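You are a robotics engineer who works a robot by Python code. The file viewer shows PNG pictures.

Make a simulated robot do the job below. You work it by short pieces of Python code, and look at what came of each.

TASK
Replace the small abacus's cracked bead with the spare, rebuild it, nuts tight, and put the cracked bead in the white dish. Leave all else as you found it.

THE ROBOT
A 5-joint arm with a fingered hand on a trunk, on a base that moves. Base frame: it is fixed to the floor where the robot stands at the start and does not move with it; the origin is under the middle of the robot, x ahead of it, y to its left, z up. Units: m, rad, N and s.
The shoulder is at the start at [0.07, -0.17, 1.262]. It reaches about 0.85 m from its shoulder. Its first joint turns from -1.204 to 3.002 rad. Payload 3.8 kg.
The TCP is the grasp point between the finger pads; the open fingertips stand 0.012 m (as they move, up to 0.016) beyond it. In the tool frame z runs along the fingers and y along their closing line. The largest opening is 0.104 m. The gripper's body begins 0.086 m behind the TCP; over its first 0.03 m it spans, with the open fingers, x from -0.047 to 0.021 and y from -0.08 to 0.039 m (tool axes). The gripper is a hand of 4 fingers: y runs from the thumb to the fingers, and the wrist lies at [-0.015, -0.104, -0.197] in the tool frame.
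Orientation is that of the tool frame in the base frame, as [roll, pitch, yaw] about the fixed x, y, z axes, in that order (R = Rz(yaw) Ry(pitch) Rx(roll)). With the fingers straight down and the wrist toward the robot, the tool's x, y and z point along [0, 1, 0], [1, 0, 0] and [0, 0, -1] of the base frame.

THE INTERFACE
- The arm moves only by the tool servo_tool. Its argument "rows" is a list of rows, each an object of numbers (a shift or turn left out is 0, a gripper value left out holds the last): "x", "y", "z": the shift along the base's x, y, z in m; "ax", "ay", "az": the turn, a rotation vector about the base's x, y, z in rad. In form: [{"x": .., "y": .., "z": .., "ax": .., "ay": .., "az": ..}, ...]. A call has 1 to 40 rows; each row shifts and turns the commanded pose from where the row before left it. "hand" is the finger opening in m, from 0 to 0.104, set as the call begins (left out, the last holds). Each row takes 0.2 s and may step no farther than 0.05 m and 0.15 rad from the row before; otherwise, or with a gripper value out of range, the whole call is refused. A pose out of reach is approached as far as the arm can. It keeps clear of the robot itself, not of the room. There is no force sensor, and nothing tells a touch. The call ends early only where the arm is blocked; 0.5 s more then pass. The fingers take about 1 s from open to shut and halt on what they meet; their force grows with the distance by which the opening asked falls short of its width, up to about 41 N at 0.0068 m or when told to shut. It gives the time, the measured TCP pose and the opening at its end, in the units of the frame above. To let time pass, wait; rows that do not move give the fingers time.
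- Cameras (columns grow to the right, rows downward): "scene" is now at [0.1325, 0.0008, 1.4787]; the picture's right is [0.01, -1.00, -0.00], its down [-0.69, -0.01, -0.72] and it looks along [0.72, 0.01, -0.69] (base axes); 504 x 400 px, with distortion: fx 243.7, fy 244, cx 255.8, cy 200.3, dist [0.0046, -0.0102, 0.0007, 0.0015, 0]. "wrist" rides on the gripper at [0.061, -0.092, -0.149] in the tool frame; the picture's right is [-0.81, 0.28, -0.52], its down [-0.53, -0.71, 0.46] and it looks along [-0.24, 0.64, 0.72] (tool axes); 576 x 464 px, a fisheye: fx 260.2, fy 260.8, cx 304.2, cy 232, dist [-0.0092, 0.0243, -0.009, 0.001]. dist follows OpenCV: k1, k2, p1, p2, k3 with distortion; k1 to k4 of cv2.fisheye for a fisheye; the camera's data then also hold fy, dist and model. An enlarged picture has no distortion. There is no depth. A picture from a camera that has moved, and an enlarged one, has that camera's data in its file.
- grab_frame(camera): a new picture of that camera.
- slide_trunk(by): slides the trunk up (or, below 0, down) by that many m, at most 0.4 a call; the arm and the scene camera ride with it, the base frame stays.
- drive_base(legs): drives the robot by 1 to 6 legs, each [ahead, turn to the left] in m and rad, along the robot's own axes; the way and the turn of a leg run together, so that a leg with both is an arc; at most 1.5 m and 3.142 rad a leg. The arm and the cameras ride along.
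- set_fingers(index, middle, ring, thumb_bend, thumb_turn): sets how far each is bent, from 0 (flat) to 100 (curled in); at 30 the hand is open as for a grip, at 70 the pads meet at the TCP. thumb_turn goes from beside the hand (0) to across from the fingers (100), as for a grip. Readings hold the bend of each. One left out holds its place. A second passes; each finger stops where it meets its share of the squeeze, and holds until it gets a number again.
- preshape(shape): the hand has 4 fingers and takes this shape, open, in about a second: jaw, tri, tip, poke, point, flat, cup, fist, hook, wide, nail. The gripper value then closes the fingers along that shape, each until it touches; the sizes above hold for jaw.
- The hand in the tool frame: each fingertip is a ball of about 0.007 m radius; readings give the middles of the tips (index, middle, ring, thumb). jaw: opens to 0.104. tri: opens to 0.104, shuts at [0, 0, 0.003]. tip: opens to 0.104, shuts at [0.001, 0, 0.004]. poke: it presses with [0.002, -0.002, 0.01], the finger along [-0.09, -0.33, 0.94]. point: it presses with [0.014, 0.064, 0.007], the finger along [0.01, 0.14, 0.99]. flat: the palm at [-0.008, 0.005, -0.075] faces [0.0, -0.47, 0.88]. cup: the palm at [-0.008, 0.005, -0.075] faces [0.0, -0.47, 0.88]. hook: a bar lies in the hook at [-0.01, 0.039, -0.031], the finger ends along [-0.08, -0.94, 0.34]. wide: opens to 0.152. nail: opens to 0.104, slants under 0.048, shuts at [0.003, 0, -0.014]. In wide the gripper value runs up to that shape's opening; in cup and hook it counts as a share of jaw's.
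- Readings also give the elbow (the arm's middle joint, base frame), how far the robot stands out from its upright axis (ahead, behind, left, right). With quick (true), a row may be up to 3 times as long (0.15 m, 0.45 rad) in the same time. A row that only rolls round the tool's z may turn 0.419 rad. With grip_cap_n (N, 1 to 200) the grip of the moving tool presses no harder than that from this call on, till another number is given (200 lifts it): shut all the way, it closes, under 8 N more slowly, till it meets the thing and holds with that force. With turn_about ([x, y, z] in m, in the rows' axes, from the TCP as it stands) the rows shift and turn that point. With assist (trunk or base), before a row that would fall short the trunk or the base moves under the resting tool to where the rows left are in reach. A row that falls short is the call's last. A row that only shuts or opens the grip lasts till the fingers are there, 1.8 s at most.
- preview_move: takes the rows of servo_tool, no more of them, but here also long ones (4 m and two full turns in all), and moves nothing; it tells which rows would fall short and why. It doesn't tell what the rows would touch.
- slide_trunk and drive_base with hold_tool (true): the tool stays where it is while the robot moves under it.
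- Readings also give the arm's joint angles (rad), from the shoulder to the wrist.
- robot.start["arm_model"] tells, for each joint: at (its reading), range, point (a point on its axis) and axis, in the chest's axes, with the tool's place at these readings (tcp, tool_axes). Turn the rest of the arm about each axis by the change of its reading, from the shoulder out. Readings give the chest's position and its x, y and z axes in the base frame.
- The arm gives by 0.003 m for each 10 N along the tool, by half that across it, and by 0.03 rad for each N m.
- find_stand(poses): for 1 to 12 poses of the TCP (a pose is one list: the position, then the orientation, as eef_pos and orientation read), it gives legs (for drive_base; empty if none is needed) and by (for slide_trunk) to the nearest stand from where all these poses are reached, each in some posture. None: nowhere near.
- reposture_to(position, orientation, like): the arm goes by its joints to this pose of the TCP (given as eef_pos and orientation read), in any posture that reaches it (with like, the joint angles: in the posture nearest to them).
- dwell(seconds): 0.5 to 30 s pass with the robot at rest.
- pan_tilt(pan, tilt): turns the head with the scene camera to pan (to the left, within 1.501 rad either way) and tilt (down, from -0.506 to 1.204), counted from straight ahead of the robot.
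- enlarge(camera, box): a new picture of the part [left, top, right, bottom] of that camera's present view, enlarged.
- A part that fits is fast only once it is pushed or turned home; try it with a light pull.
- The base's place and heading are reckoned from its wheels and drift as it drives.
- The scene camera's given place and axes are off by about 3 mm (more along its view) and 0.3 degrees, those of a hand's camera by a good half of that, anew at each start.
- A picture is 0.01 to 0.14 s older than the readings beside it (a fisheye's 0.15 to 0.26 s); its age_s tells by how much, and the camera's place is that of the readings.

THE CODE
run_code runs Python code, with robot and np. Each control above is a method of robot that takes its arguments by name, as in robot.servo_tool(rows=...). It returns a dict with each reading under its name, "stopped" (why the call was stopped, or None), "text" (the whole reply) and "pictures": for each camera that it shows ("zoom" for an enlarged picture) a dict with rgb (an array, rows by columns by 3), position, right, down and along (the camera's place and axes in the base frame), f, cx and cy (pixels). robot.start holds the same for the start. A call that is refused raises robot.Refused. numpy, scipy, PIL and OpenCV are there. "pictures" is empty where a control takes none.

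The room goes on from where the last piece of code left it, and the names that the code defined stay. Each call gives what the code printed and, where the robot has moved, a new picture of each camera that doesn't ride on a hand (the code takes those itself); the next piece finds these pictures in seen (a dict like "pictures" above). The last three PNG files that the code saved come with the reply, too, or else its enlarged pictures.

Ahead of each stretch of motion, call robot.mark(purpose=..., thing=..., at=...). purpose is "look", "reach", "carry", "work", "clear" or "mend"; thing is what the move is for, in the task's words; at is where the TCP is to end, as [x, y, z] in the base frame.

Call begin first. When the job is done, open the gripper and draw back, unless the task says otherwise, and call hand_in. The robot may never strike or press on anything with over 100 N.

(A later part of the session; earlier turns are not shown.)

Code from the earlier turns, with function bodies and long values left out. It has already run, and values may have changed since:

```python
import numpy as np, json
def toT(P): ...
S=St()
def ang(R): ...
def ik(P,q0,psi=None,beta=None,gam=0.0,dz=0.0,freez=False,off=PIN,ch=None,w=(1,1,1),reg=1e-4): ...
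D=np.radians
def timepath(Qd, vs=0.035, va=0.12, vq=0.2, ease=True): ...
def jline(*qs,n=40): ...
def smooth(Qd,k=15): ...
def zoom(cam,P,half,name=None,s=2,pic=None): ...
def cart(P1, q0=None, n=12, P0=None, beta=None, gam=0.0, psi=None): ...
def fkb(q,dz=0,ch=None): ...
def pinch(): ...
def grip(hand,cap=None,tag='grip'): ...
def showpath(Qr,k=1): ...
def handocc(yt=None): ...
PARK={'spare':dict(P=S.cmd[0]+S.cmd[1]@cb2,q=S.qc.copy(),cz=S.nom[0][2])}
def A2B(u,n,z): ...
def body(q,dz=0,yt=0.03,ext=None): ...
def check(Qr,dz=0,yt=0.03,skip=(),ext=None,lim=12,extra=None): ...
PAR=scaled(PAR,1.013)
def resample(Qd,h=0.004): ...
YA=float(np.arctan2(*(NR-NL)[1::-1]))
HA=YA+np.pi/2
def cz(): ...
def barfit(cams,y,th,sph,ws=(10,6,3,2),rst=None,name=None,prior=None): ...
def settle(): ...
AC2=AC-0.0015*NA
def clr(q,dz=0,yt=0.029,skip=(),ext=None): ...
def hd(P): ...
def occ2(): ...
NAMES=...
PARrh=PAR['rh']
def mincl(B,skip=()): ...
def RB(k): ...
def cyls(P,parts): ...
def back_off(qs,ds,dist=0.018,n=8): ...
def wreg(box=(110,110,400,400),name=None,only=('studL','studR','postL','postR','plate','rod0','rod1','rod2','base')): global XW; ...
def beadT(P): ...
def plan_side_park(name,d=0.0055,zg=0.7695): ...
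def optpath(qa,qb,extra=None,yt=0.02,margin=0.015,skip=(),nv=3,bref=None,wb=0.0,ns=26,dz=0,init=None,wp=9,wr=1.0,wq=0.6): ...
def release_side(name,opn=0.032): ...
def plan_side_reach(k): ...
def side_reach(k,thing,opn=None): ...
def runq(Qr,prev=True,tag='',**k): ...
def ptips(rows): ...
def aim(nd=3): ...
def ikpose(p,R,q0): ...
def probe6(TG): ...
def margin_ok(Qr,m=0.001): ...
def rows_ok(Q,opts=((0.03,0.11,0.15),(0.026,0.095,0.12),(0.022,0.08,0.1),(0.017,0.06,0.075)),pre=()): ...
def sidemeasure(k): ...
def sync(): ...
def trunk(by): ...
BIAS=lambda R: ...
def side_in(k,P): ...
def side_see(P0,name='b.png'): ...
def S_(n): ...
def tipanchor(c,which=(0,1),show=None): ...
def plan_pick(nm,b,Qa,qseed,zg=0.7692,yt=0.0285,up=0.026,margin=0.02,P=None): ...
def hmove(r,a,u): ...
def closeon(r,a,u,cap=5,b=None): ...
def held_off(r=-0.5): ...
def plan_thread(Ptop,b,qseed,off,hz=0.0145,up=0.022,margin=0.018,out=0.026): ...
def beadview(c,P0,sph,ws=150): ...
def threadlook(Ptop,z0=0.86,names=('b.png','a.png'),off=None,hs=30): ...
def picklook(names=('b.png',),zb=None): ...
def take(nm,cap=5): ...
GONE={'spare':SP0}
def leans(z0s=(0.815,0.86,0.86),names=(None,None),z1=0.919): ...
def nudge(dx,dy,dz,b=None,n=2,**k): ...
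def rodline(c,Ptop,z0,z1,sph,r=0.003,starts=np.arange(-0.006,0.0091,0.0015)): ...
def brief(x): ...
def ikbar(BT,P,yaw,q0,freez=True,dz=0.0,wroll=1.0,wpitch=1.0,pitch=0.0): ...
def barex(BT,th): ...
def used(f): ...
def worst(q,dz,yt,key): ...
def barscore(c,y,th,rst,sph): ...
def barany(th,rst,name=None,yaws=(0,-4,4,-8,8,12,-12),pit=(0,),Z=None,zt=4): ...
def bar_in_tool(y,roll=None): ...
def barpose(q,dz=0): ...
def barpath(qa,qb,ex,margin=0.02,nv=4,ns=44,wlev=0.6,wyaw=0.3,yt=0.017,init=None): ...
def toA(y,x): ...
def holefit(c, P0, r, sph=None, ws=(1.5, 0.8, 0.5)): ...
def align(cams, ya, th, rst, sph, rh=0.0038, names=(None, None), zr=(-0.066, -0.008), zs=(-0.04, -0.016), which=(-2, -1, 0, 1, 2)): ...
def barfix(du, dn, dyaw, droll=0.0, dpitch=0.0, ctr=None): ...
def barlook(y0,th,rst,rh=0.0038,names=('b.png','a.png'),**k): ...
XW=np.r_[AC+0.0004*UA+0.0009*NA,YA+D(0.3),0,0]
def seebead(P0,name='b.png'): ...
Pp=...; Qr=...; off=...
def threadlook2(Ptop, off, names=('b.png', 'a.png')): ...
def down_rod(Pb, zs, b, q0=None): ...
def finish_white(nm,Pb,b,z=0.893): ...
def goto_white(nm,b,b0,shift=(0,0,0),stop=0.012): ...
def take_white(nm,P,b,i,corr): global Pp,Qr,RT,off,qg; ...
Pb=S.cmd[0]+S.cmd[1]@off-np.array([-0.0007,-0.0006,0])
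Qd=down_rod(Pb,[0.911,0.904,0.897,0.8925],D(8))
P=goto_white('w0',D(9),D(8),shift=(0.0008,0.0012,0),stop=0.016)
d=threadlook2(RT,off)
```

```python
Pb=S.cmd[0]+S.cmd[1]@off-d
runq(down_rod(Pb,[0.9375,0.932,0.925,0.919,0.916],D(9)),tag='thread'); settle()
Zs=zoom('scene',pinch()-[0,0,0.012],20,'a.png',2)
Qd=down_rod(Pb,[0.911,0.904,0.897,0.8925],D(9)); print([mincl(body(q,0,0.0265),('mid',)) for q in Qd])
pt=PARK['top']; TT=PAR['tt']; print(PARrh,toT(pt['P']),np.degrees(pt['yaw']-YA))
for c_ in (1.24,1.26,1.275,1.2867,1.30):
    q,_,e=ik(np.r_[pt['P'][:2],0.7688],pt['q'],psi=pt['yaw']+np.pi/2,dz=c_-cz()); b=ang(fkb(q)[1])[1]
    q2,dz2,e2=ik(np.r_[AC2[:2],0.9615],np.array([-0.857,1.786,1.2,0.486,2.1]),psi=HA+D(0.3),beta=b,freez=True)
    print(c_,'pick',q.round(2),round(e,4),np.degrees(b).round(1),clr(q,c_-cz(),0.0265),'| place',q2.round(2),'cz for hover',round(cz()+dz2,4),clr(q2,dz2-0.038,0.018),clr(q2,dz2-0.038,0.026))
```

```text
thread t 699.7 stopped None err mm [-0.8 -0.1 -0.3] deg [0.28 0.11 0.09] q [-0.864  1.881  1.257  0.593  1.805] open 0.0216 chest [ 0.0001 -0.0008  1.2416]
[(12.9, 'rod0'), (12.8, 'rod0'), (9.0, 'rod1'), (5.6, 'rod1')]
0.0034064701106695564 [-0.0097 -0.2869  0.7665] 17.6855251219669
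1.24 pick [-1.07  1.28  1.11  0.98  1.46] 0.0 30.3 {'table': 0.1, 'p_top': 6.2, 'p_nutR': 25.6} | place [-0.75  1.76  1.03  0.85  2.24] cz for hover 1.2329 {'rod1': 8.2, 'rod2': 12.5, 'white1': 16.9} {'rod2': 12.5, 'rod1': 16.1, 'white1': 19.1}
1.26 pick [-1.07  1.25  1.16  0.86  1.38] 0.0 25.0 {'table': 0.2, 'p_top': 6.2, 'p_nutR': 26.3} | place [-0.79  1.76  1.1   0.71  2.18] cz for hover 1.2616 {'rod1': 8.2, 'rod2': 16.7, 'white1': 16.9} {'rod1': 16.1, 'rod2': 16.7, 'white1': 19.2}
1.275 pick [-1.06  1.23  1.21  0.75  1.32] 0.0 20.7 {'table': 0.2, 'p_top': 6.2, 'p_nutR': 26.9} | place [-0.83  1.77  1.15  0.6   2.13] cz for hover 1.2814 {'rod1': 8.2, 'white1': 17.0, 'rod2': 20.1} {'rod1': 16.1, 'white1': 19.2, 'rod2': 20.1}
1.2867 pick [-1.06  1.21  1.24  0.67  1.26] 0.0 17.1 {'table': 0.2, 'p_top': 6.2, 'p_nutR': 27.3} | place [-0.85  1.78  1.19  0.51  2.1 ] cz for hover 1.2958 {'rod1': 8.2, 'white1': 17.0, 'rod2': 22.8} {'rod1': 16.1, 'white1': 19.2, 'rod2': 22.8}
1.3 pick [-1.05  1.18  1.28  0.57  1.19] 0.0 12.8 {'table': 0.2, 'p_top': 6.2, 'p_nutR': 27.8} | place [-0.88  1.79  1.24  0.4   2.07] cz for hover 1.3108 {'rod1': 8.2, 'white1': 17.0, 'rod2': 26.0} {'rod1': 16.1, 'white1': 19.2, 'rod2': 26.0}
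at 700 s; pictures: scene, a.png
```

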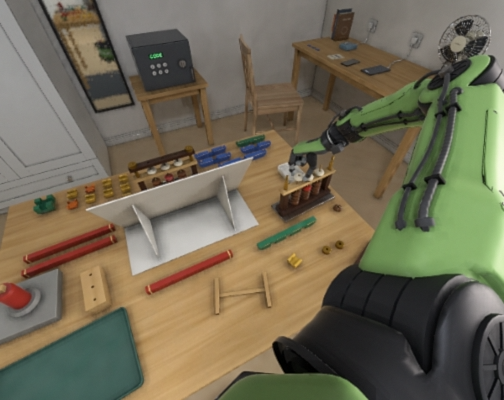

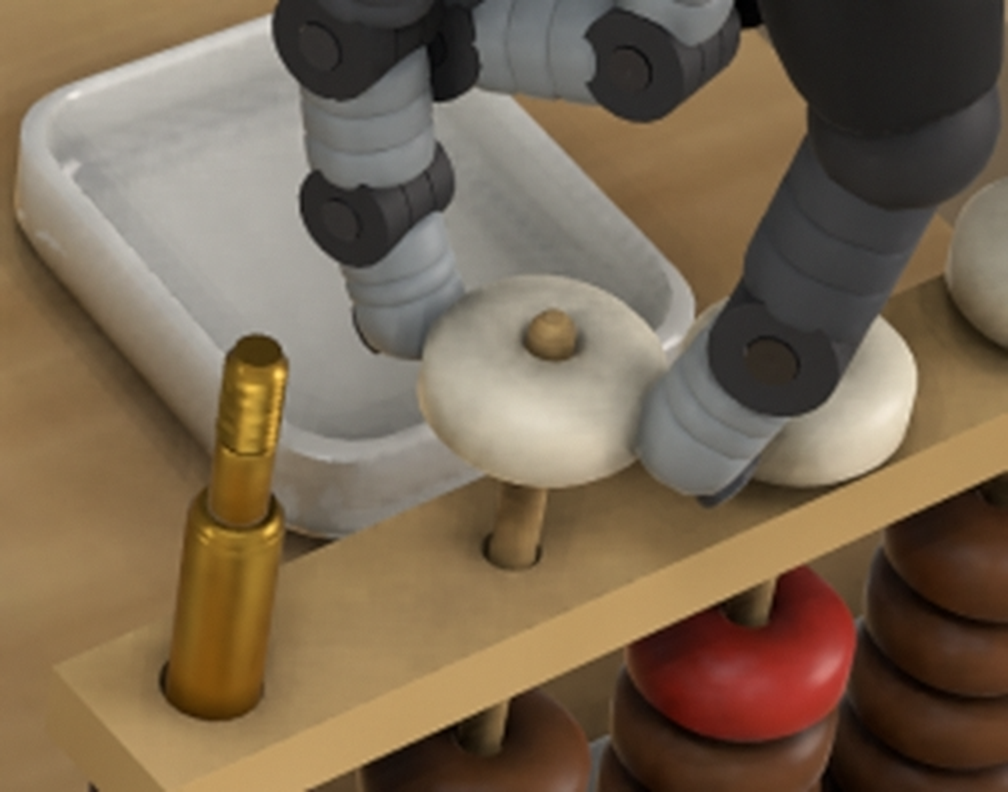

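```python
finish_white('w0',Pb,D(9))
trunk(1.2867-cz()); print(pinch())
Pg=np.r_[pt['P'][:2],0.7712]; psi=pt['yaw']+np.pi/2
qg,_,e=ik(Pg,pt['q'],psi=psi); print(qg.round(3),e,np.degrees(ang(fkb(qg)[1])),clr(qg,0,0.0275))
Qa=cart(pinch()+[0,0,0.010]); Qb=cart(Pg+[0,0,0.022],q0=qg,psi=psi+D(2))[::-1]
Qm=optpath(Qa[-1],Qb[0],None,0.0275,margin=0.022)
Q=smooth(resample(np.r_[Qa,Qm,Qb]),8); Qr=rows_ok(Q); showpath(Qr,3); check(Q[::2],yt=0.0275,lim=15)
robot.mark(purpose='reach',thing=NAMES['top'],at=Pg.tolist())
runq(Qr,hand=0.043,tag='to top bar'); settle()
PAR['rh']=PARrh
y,Z=barany(TT,0.0045,'b.png',yaws=(0,-2,2),zt=2)
Zs=zoom('scene',A2B(0,0,-0.05),46,'a.png',2)
```

```text
seat t 701.3 stopped None err mm [ 0.4  0.9 -1. ] deg [ 0.41  0.47 -0.03] q [-0.878  1.857  1.335  0.403  1.922] open 0.0216 chest [ 0.0008 -0.0002  1.2399]
grip t 702.8 stopped None err mm [ 0.3  0.8 -1.4] deg [0.38 0.43 0.08] q [-0.876  1.855  1.335  0.403  1.92 ] open 0.0394 chest [ 0.0012 -0.0002  1.2399]
[[-0.0006, 0.0262, 0.0036], [0.0001, -0.0283, 0.0023]] [55.0, 94.0, 95.0, 56.0, 100.0]
trunk (aim moved [-0.1  0.3 -0.2]) t 704.0 stopped None err mm [-0.9 -0.5 -0.5] deg [ 0.14  0.32 -0.07] q [-0.88   1.854  1.339  0.398  1.918] open 0.0391 chest [0.001  0.0003 1.2885]
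[ 0.7022 -0.0014  0.9399]
[-1.059  1.214  1.232  0.689  1.276] 2.2338518465287058e-10 [56.889  17.8534  0.    ] {'table': 2.6, 'p_top': 7.2, 'p_nutR': 27.0}
rows 14
[-0.04   0.005  0.95 ] [14. 12. -0.] [-0.86  1.85  1.3   0.48  1.93]
[-0.006 -0.067  0.925] [17. 21. -3.] [-0.85  1.64  1.14  0.79  1.77]
[-0.007 -0.141  0.874] [19. 23. -1.] [-0.93  1.52  1.15  0.84  1.64]
[-0.007 -0.218  0.828] [20. 24. -1.] [-1.01  1.38  1.16  0.85  1.48]
[-0.01  -0.287  0.781] [19. 20. -0.] [-1.07  1.24  1.21  0.76  1.31]
[-0.01  -0.287  0.771] [18. 18.  0.] [-1.06  1.21  1.23  0.69  1.28]
clearance {'table': (3.4, 118), 'p_top': (7.2, 118)} of 119
to top bar t 707.4 stopped None err mm [-0.3  0.4  0.8] deg [ 0.07  0.26 -0.01] q [-1.061  1.215  1.23   0.693  1.279] open 0.0428 chest [0.0009 0.0002 1.288 ]
t 707.9 score 115 from pinch [1.2 2.1 0.3] yaw rel -0.07 roll,pitch [ 2.02 -0.15] tips [[-0.5, 28.5, 4.2], [-0.2, -30.0, 3.1]]
at 708 s; pictures: scene, b.png, a.png
```

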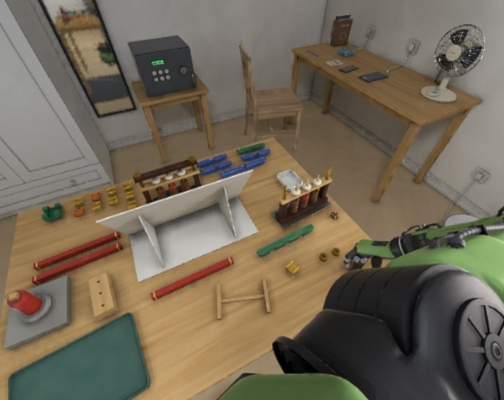

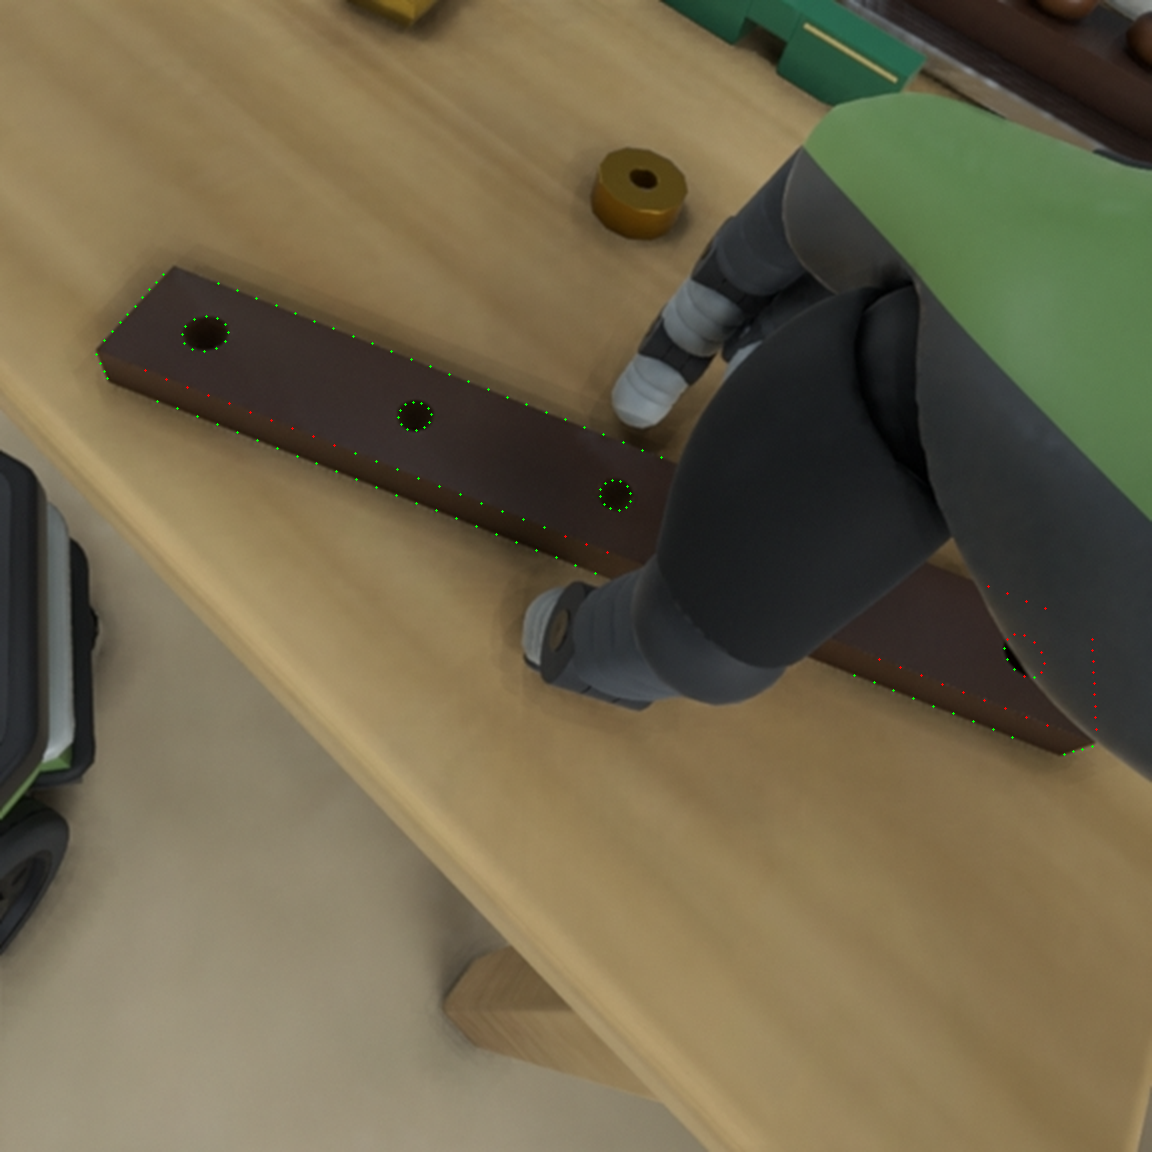

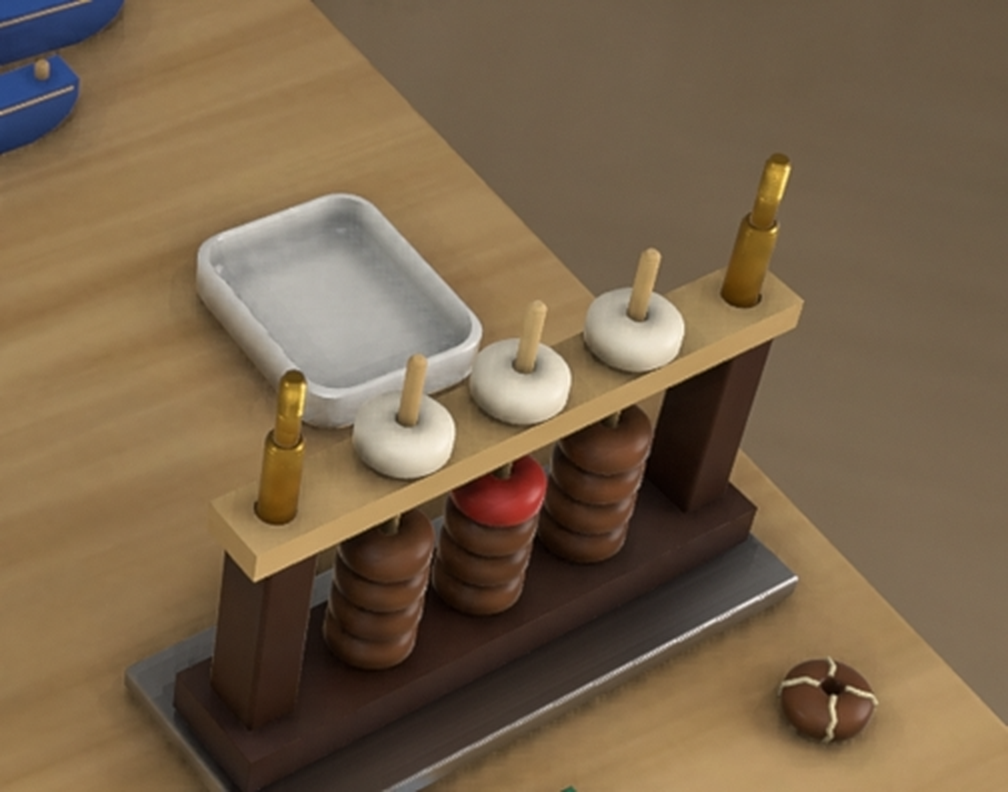

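```python
y0=y.copy(); y0[4:]=0
y1=barfit([Z],y0,TT,handocc(),ws=(4,3,2),rst=0.0045,prior=np.array([.01,.01,.01,.2,.0005,.0005])); print(hd(y1[:3]))
Q=cart(hmove(1.0,1.4,-2.6),psi=y[3]+np.pi/2,n=1); runq([Q[-1]],tag='down')
grip(0,7); settle()
y2,Z=barany(TT,0.0045,'b.png',yaws=(0,-2,2),zt=4); print(np.degrees(ang(S.cmd[1])))
```

```text
bar mm [ 496.9 -209.3  771.2] yaw,roll,pitch deg [-33.13   0.    -0.  ] [124] 0.23
[ 1.2  2.4 -0. ]
down t 708.6 stopped None err mm [ 1.4 -0.1  1.7] deg [0.19 0.35 0.1 ] q [-1.058  1.213  1.239  0.674  1.271] open 0.0428 chest [0.0007 0.0003 1.288 ]
grip t 710.2 stopped None err mm [ 1.5 -0.1  1.6] deg [0.19 0.35 0.1 ] q [-1.058  1.213  1.239  0.672  1.271] open 0.017 chest [0.0007 0.0003 1.288 ]
[[0.0004, 0.017, 0.0045], [0.0004, -0.0191, 0.0026]] [61.0, 97.0, 99.0, 63.0, 100.0]
t 710.7 score 119 from pinch [0.5 0.1 2.2] yaw rel 0.94 roll,pitch [ 0.87 -0.4 ] tips [[0.4, 17.0, 4.5], [0.4, -19.1, 2.6]]
[56.8172 16.8479 -0.    ]
at 711 s; pictures: scene, b.png
```

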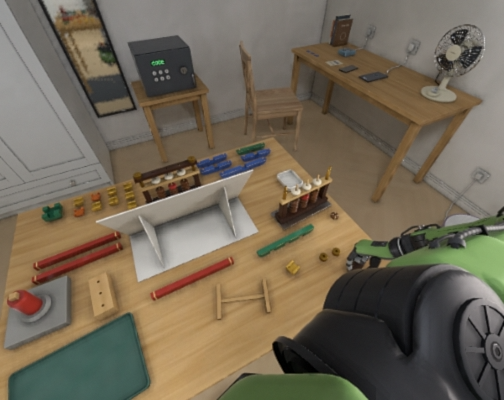

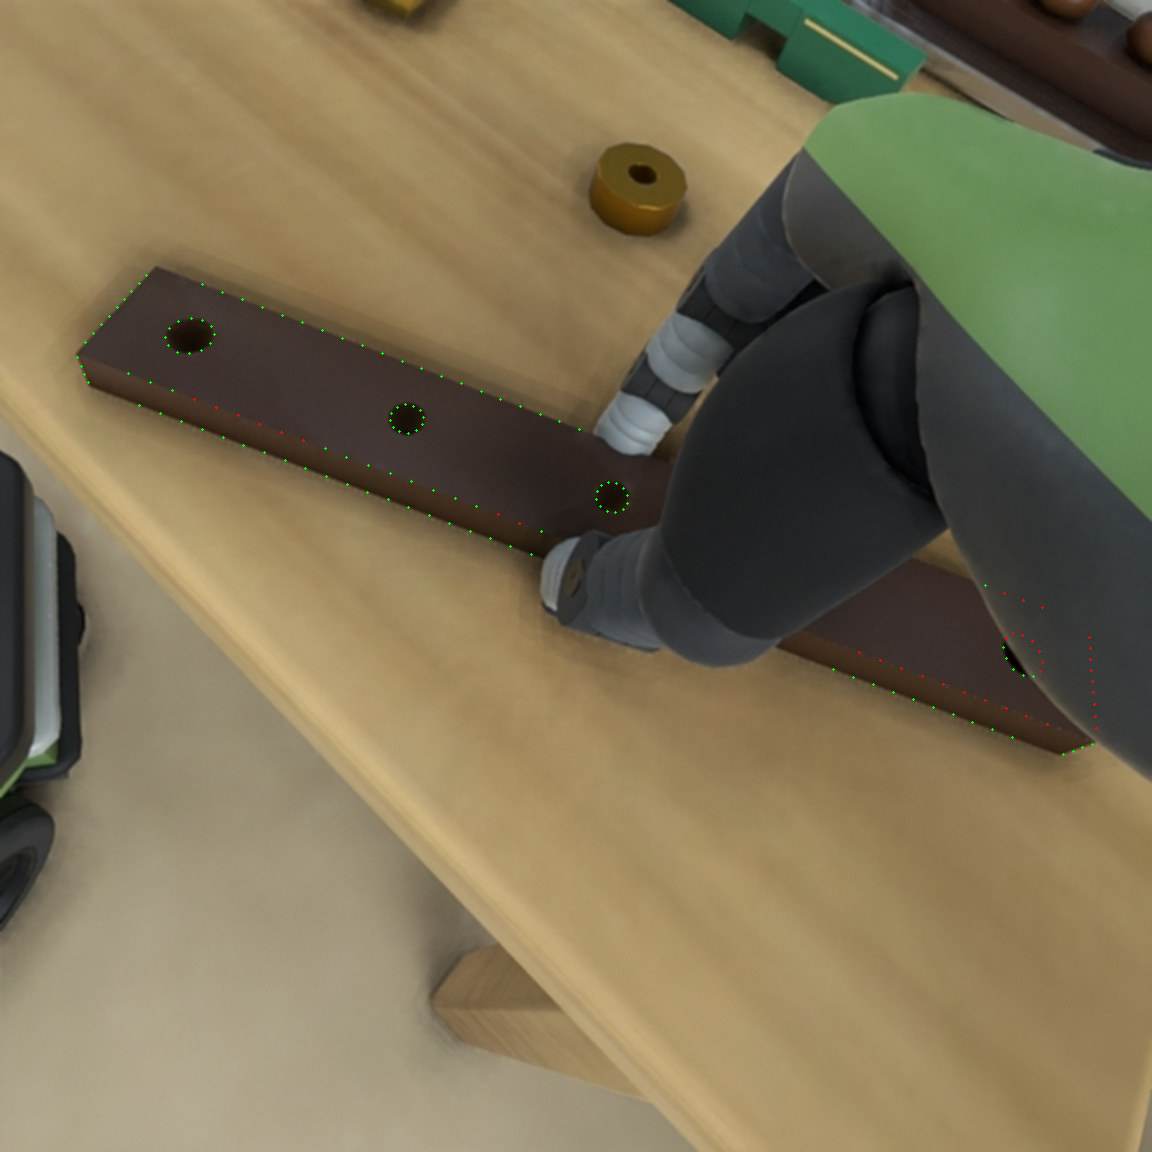

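```python
grip(0,8)
robot.mark(purpose='carry',thing=NAMES['top'],at=[0.7272,-0.0378,0.926])
GONE['top']=PARK.pop('top')
BT=bar_in_tool(y2); PBAR=np.array([0.7281,-0.0372,0.972]); YBAR=YA+D(0.3)
qg,dz,e=ikbar(BT,PBAR,YBAR,np.array([-0.857,1.786,1.2,0.486,2.1])); print(qg.round(3),dz)
assert 0.008<dz<0.03
trunk(dz); settle()
y3,Z=barany(TT,0.0045,None,yaws=(1,-2,3),zt=2); settle(); y3,Z=barany(TT,0.0045,'b.png',yaws=(1,-2,3),zt=2)
BT=bar_in_tool(y3); ex=barex(BT,TT)
qg,dz,e=ikbar(BT,PBAR,YBAR,qg); print(qg.round(3),dz)
Qm=barpath(S.qc,qg,ex,margin=0.022)
Q=smooth(resample(Qm),6); Qr=rows_ok(Q,opts=((0.022,0.08,0.11),(0.02,0.07,0.09)))
for q in Qr[::2]+[Qr[-1]]: print(barpose(q).round(3),q.round(2))
check(Q[::2],yt=0.017,extra=ex,lim=30)
```

```text
grip t 711.3 stopped None err mm [ 1.5 -0.2  1.6] deg [0.19 0.35 0.1 ] q [-1.058  1.213  1.239  0.674  1.271] open 0.0179 chest [0.0008 0.0003 1.288 ]
[[0.0006, 0.0166, 0.0054], [0.0004, -0.0191, 0.0026]] [61.0, 100.0, 100.0, 62.0, 100.0]
[-0.85   1.783  1.195  0.499  2.118] 0.016749353527008647
trunk (aim moved [0.6 0.5 0.9]) t 712.2 stopped None err mm [-0.5 -0.1 -0.5] deg [0.25 0.45 0.1 ] q [-1.059  1.213  1.241  0.674  1.271] open 0.0179 chest [-0.0006 -0.0004  1.3047]
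t 712.7 score 108 from pinch [0.6 0.3 2.5] yaw rel 1.5 roll,pitch [-0.33  0.05] tips [[0.6, 16.6, 5.4], [0.4, -19.1, 2.6]]
t 713.2 score 116 from pinch [0.5 0.3 2.4] yaw rel 1.5 roll,pitch [-0.34  0.23] tips [[0.6, 16.6, 5.4], [0.4, -19.1, 2.6]]
[-0.855  1.783  1.208  0.471  2.118] 0.003853362522782059
rows 19
[-0.006 -0.275  0.793  0.026  0.285 19.302] [-1.05  1.23  1.23  0.67  1.28]
[ 0.004 -0.239  0.814  0.079  0.416 19.864] [-1.02  1.31  1.21  0.7   1.36]
[ 0.013 -0.205  0.836  0.086  0.453 20.046] [-1.    1.38  1.17  0.73  1.44]
[ 0.021 -0.171  0.86   0.076  0.437 19.694] [-0.97  1.45  1.14  0.75  1.51]
[ 0.028 -0.139  0.886  0.039  0.457 18.818] [-0.95  1.52  1.11  0.78  1.6 ]
[ 0.033 -0.107  0.913  0.015  0.518 17.46 ] [-0.92  1.59  1.07  0.8   1.69]
[ 0.037 -0.076  0.942  0.154  0.498 15.685] [-0.89  1.65  1.04  0.81  1.78]
[ 0.036 -0.044  0.969  0.365  0.345 12.727] [-0.87  1.71  1.03  0.79  1.88]
[ 0.019 -0.011  0.975  0.111  0.102  5.655] [-0.85  1.76  1.12  0.62  2.03]
[ 0.003  0.004  0.968 -0.     0.     0.3  ] [-0.86  1.78  1.21  0.47  2.12]
[ 0.003  0.004  0.968 -0.     0.     0.3  ] [-0.86  1.78  1.21  0.47  2.12]
clearance {'pin-1': (13.8, 109), 'pin1': (13.7, 109), 'table': (14.0, 0), 'p_nutR': (28.9, 10)} of 110
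at 713 s; pictures: scene, b.png
```

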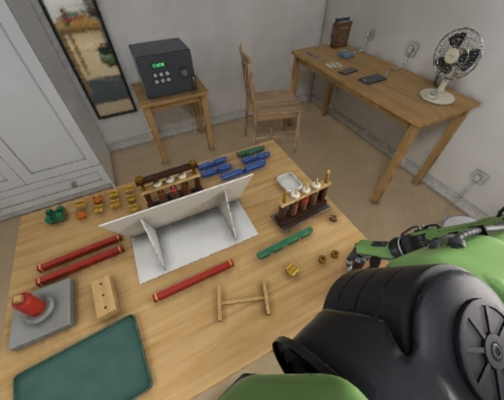

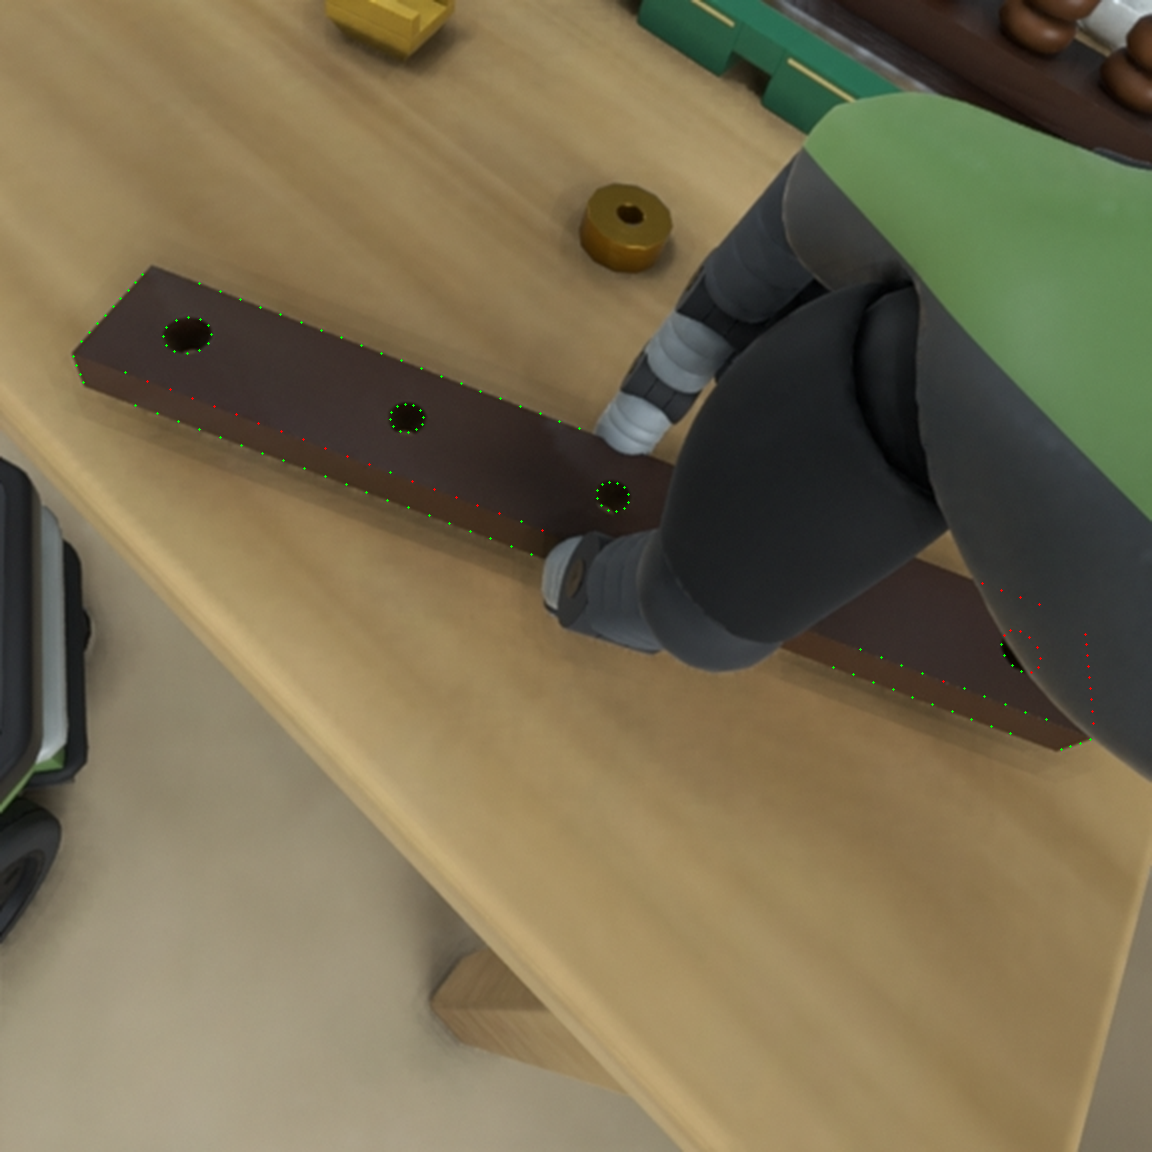

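```python
runq(Qr,tag='over studs'); settle(); settle()
y4,Z=barany(TT,0.0045,None,yaws=(1,-2,4),zt=2); BT=bar_in_tool(y4)
ya,yw,cw,cs,hA=barlook(toA(y4,XW),TT,0.0045)
x=align([cw,cs],ya,TT,0.0045,hA,rh=0.0034,zr=(-0.027,-0.007),zs=(-0.040,-0.016))
```

```text
over studs t 717.8 stopped None err mm [ 0.3 -0.4 -1. ] deg [0.31 0.07 0.24] q [-0.852  1.773  1.21   0.473  2.11 ] open 0.0173 chest [ 0.0009 -0.0006  1.3035]
t 718.8 score 116 from pinch [0.2 0.2 2.1] yaw rel 0.51 roll,pitch [0.02 0.24] tips [[0.6, 16.6, 5.4], [0.4, -19.1, 2.6]]
abacus by wrist [0.2 1.4 1.5] -0.27 247 0.21 | scene [ 1.9 -4.4 -1.2] -0.36 339 0.25
bar mm [ 0.1 -0.8 38.8] yaw,roll,pitch deg [-0.29 -0.66  0.63] [124, 162] 0.24
bar mm [-0.3 -0.6 38.3] yaw,roll,pitch deg [-0.4  -0.45  0.3 ] [127] 0.13
  cam0 hole-2 n 29 r 4.26 axis n 160 off -0.03 d -0.26 lat [0.76 0.64]
  cam0 hole-1 n 27 r 3.55 axis n 148 off 0.31 d -0.68 lat [0.95 0.31]
  cam0 hole+2 n 18 r 4.20 axis n 123 off -0.30 d 1.06 lat [ 0.64 -0.77]
  cam1 hole-2 n 32 r 4.17 axis n 148 off -0.15 d 0.25 lat [ 0.76 -0.65]
  cam1 hole-1 n 33 r 3.51 axis n 110 off 0.14 d 0.32 lat [ 0.72 -0.7 ]
  cam1 hole+0 n 33 r 3.49 axis n 117 off 0.09 d 0.64 lat [ 0.68 -0.73]
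  cam1 hole+2 n 32 r 4.10 axis n 139 off -0.06 d 1.52 lat [ 0.61 -0.79]
bar off: u -0.24 n -1.13 yaw -0.44 resid [-0.2  0.2  0.2 -0.2  0.1  0.  -0.2]
at 719 s; pictures: scene, b.png, a.png
```

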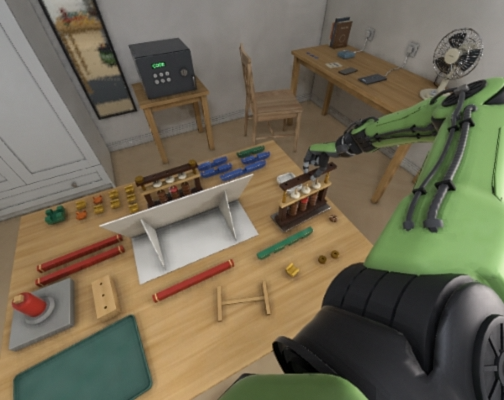

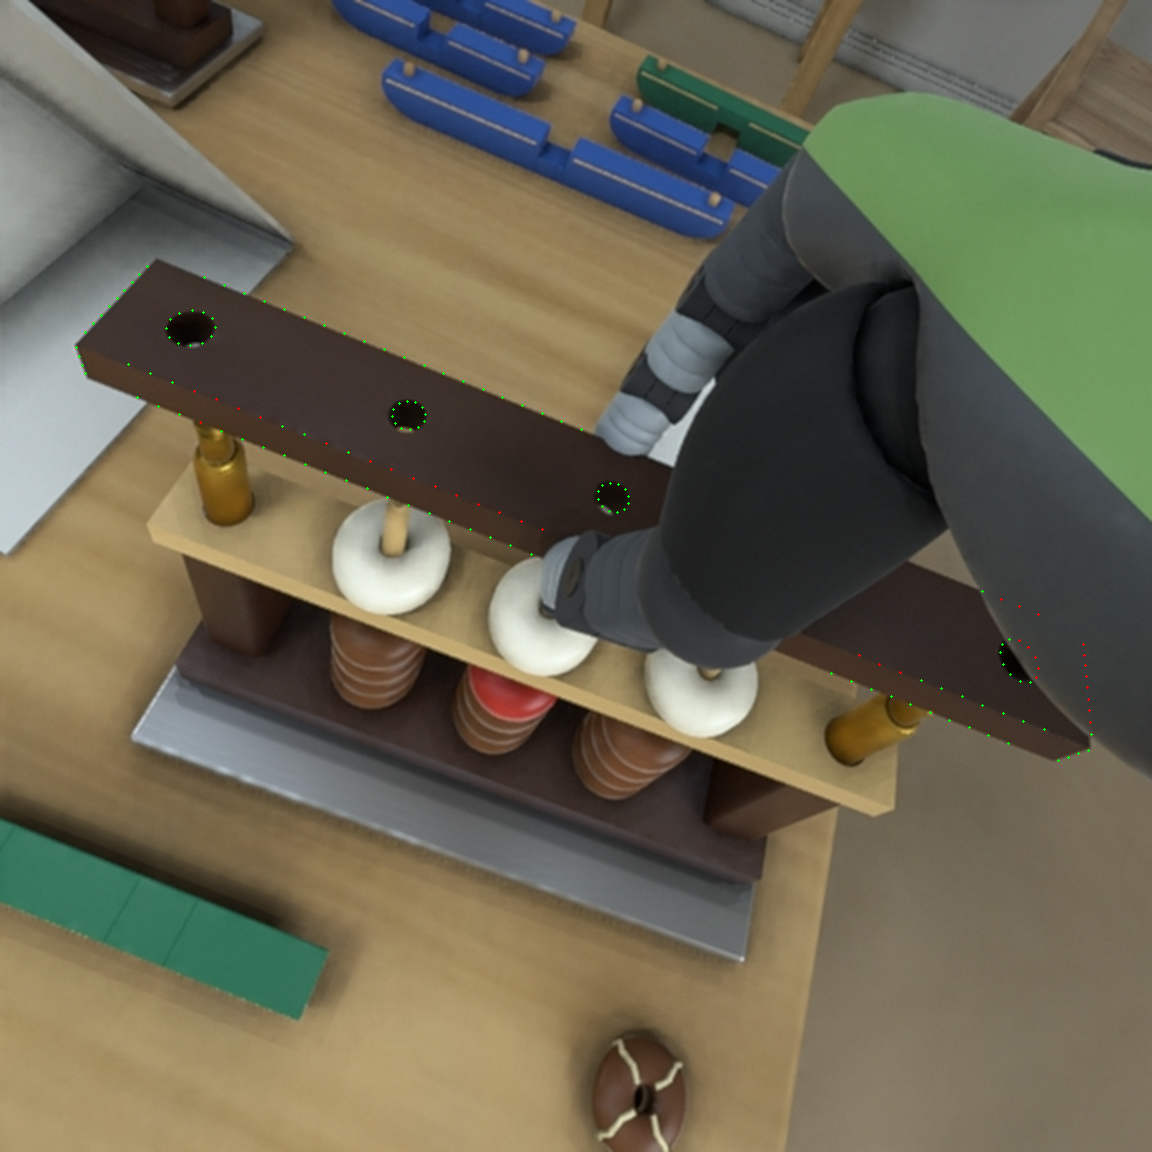

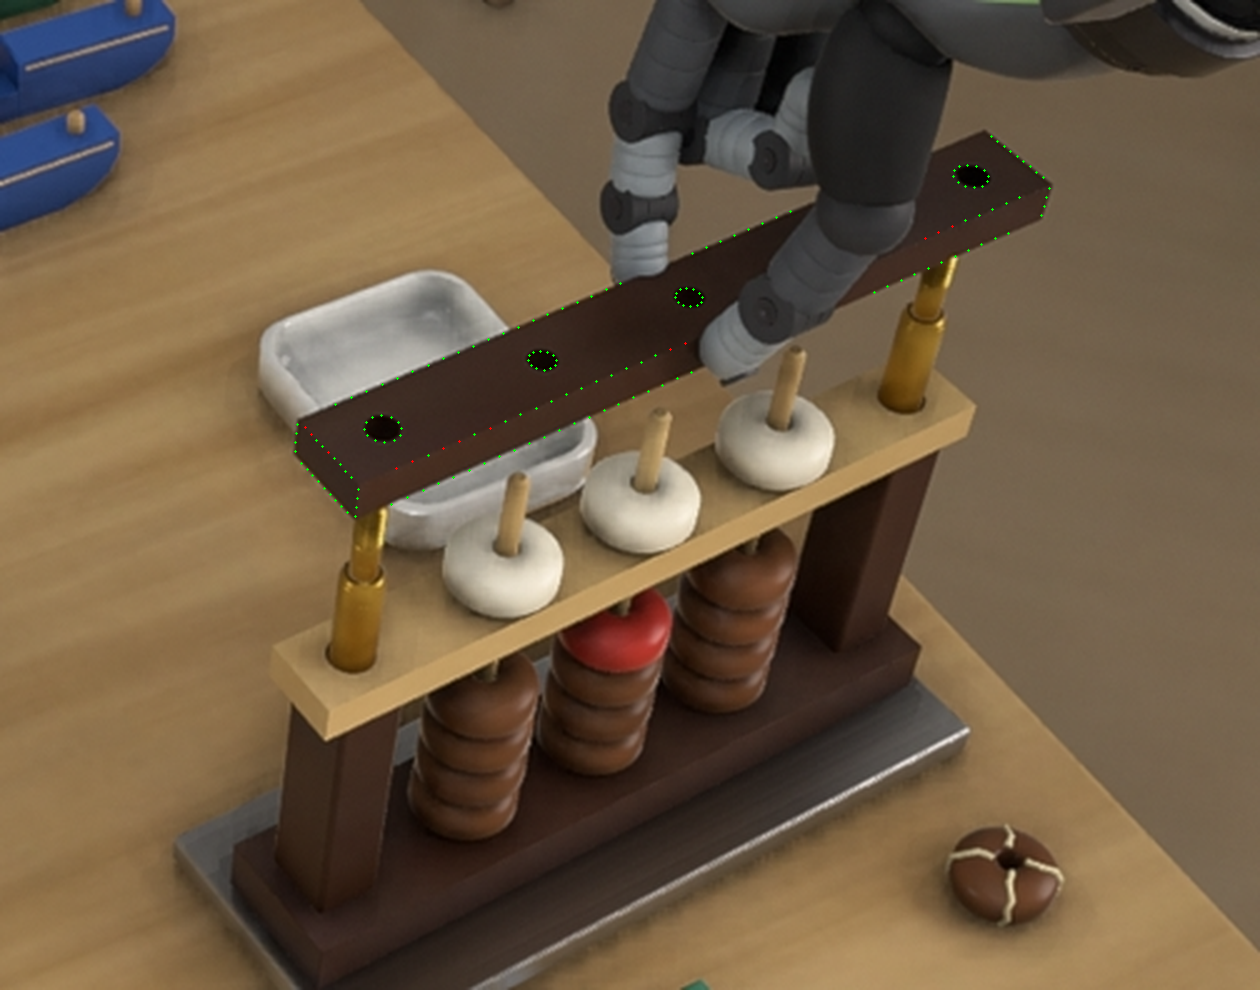

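```python
q1,lift=barfix(-0.15,-1.0,-0.38,-0.4,0.3)
assert lift>-0.006
runq(timepath(jline(S.qc,q1),vs=0.004,va=0.012,vq=0.03),tag='square up')
zt=0.0386+lift; goal=0.0145+TT+0.0025
trunk(goal-zt); settle()
ya,yw,cw,cs,hA=barlook(np.array([0,0,goal,0,0,0.]),TT,0.0043); x=align([cw,cs],ya,TT,0.0043,hA,rh=0.0035,zr=(-0.027,-0.007),zs=(-0.040,-0.016))
```

```text
q [-0.851  1.781  1.209  0.469  2.107] arm lifts mm 1.0 err 0.0 [38.39 16.32 -0.41]
square up t 719.5 stopped None err mm [ 0.5 -0.1 -0.5] deg [0.3  0.09 0.32] q [-0.846  1.773  1.208  0.476  2.098] open 0.0173 chest [ 0.0009 -0.0005  1.3035]
trunk (aim moved [ 0.5 -0.  -1.3]) t 720.4 stopped None err mm [-1.6 -1.4  1.5] deg [0.25 0.33 0.1 ] q [-0.85   1.775  1.208  0.476  2.103] open 0.0173 chest [-0.0002 -0.0004  1.2955]
abacus by wrist [1.  1.8 0.2] -0.12 244 0.23 | scene [ 2.  -4.3 -1.3] -0.38 330 0.26
bar mm [-0.2  0.1 29.5] yaw,roll,pitch deg [-0.05 -0.3   0.37] [126, 166] 0.24
bar mm [-0.7  0.4 28.8] yaw,roll,pitch deg [-0.18  0.2   0.02] [127] 0.08
  cam0 hole-2 n 31 r 4.22 axis n 133 off -0.09 d -0.08 lat [0.77 0.64]
  cam0 hole-1 n 31 r 3.54 axis n 96 off 0.32 d -0.75 lat [0.95 0.3 ]
  cam0 hole+2 n 19 r 4.01 axis n 114 off -0.30 d -0.21 lat [ 0.64 -0.77]
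  cam1 hole-2 n 32 r 4.11 axis n 147 off -0.10 d -0.38 lat [ 0.76 -0.65]
  cam1 hole-1 n 33 r 3.52 axis n 83 off -0.02 d -0.24 lat [ 0.72 -0.7 ]
  cam1 hole+0 n 33 r 3.51 axis n 91 off 0.12 d -0.23 lat [ 0.68 -0.73]
  cam1 hole+2 n 32 r 4.06 axis n 141 off -0.39 d 0.52 lat [ 0.61 -0.79]
bar off: u -0.51 n -0.24 yaw -0.23 resid [-0.2  0.2  0.4 -0.1 -0.1  0.1 -0.3]
at 721 s; pictures: scene, b.png, a.png
```

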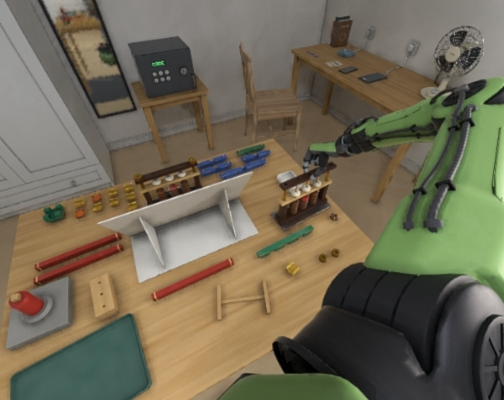

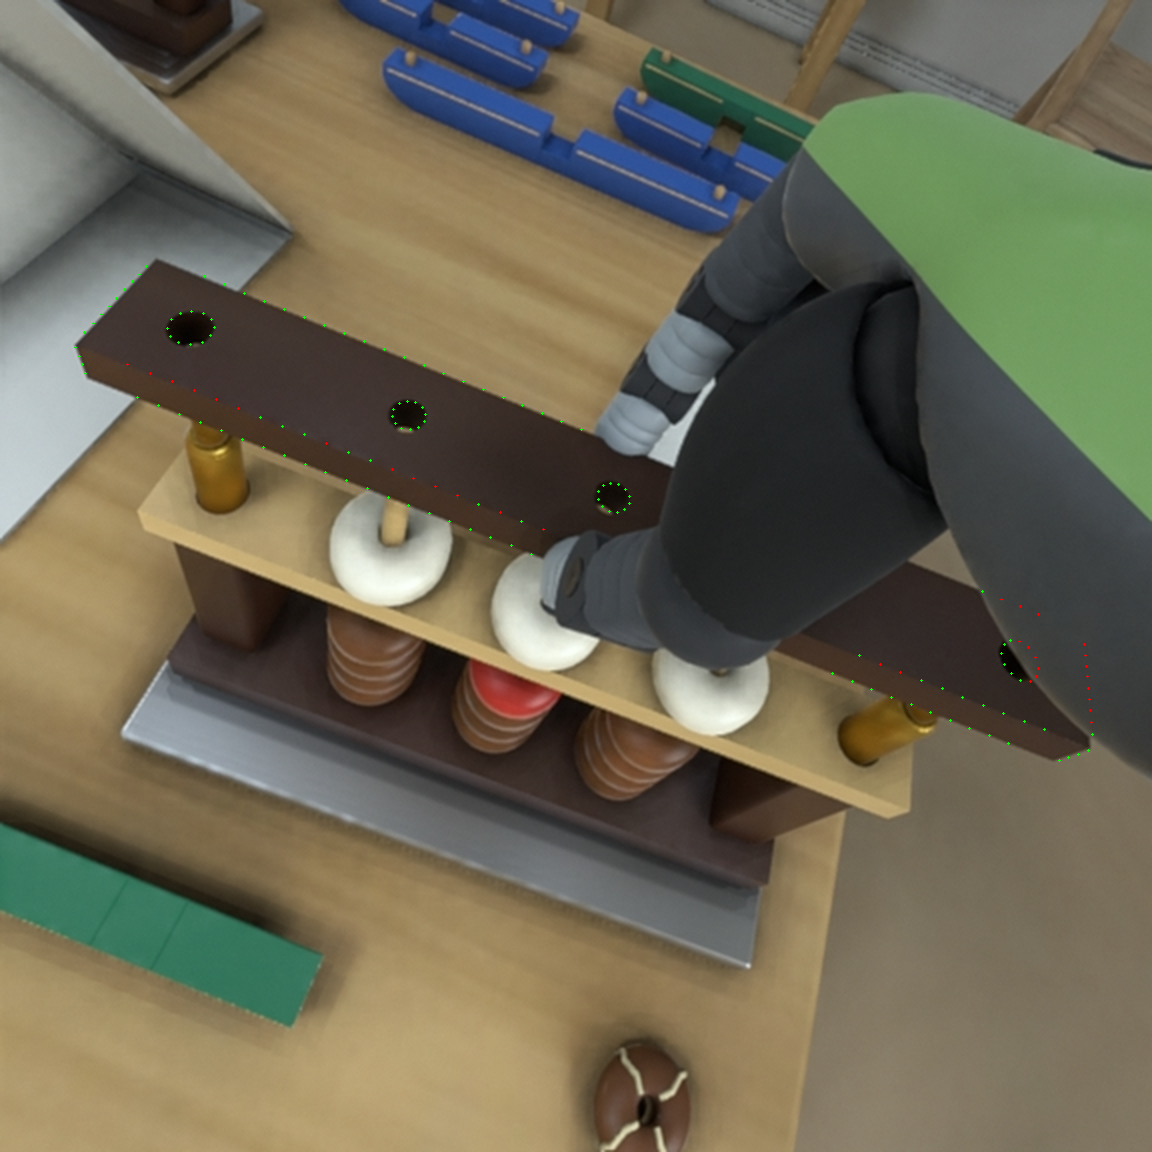

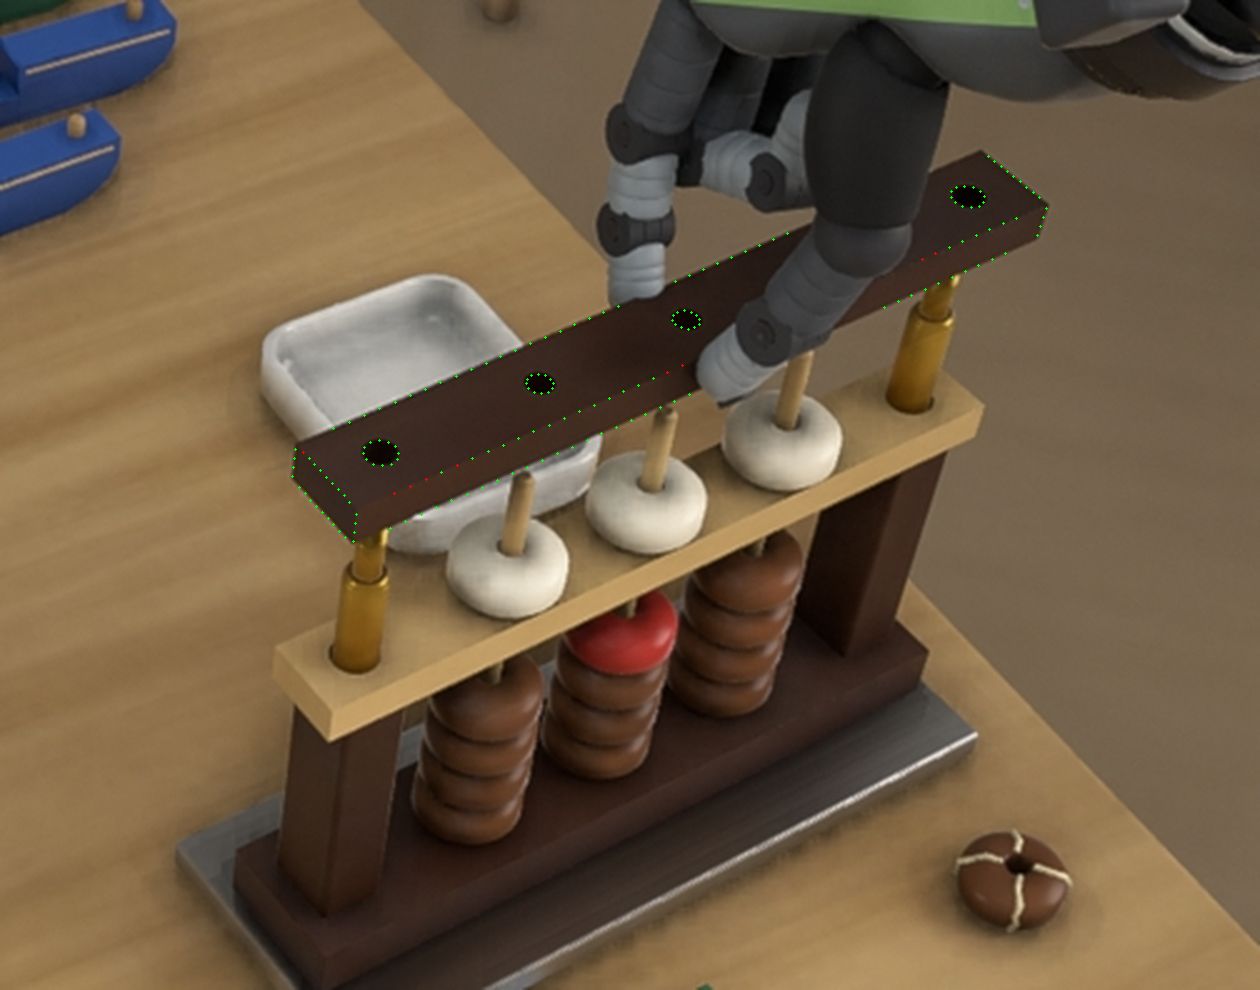

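```python
trunk(-0.009); settle()
ya,yw,cw,cs,hA=barlook(np.array([0,0,goal-0.009,0,0,0.]),TT,0.0043); print(S.tips[[0,3]])
```

```text
trunk (aim moved [0. 0. 0.]) t 721.7 stopped None err mm [-0.5 -0.3  0.6] deg [0.28 0.21 0.18] q [-0.85   1.773  1.208  0.475  2.103] open 0.0173 chest [0.0014 0.0003 1.2848]
abacus by wrist [ 0.7  1.9 -0. ] -0.15 220 0.25 | scene [ 2.2 -4.2 -1.5] -0.39 312 0.25
bar mm [ 0.1  0.  20.7] yaw,roll,pitch deg [-0.01 -0.3   0.26] [123, 166] 0.24
bar mm [-0.4  0.3 20.1] yaw,roll,pitch deg [-0.15  0.08 -0.09] [127] 0.1
[[ 0.0006  0.0166  0.0054]
 [ 0.0004 -0.0191  0.0026]]
at 722 s; pictures: scene, b.png, a.png
```

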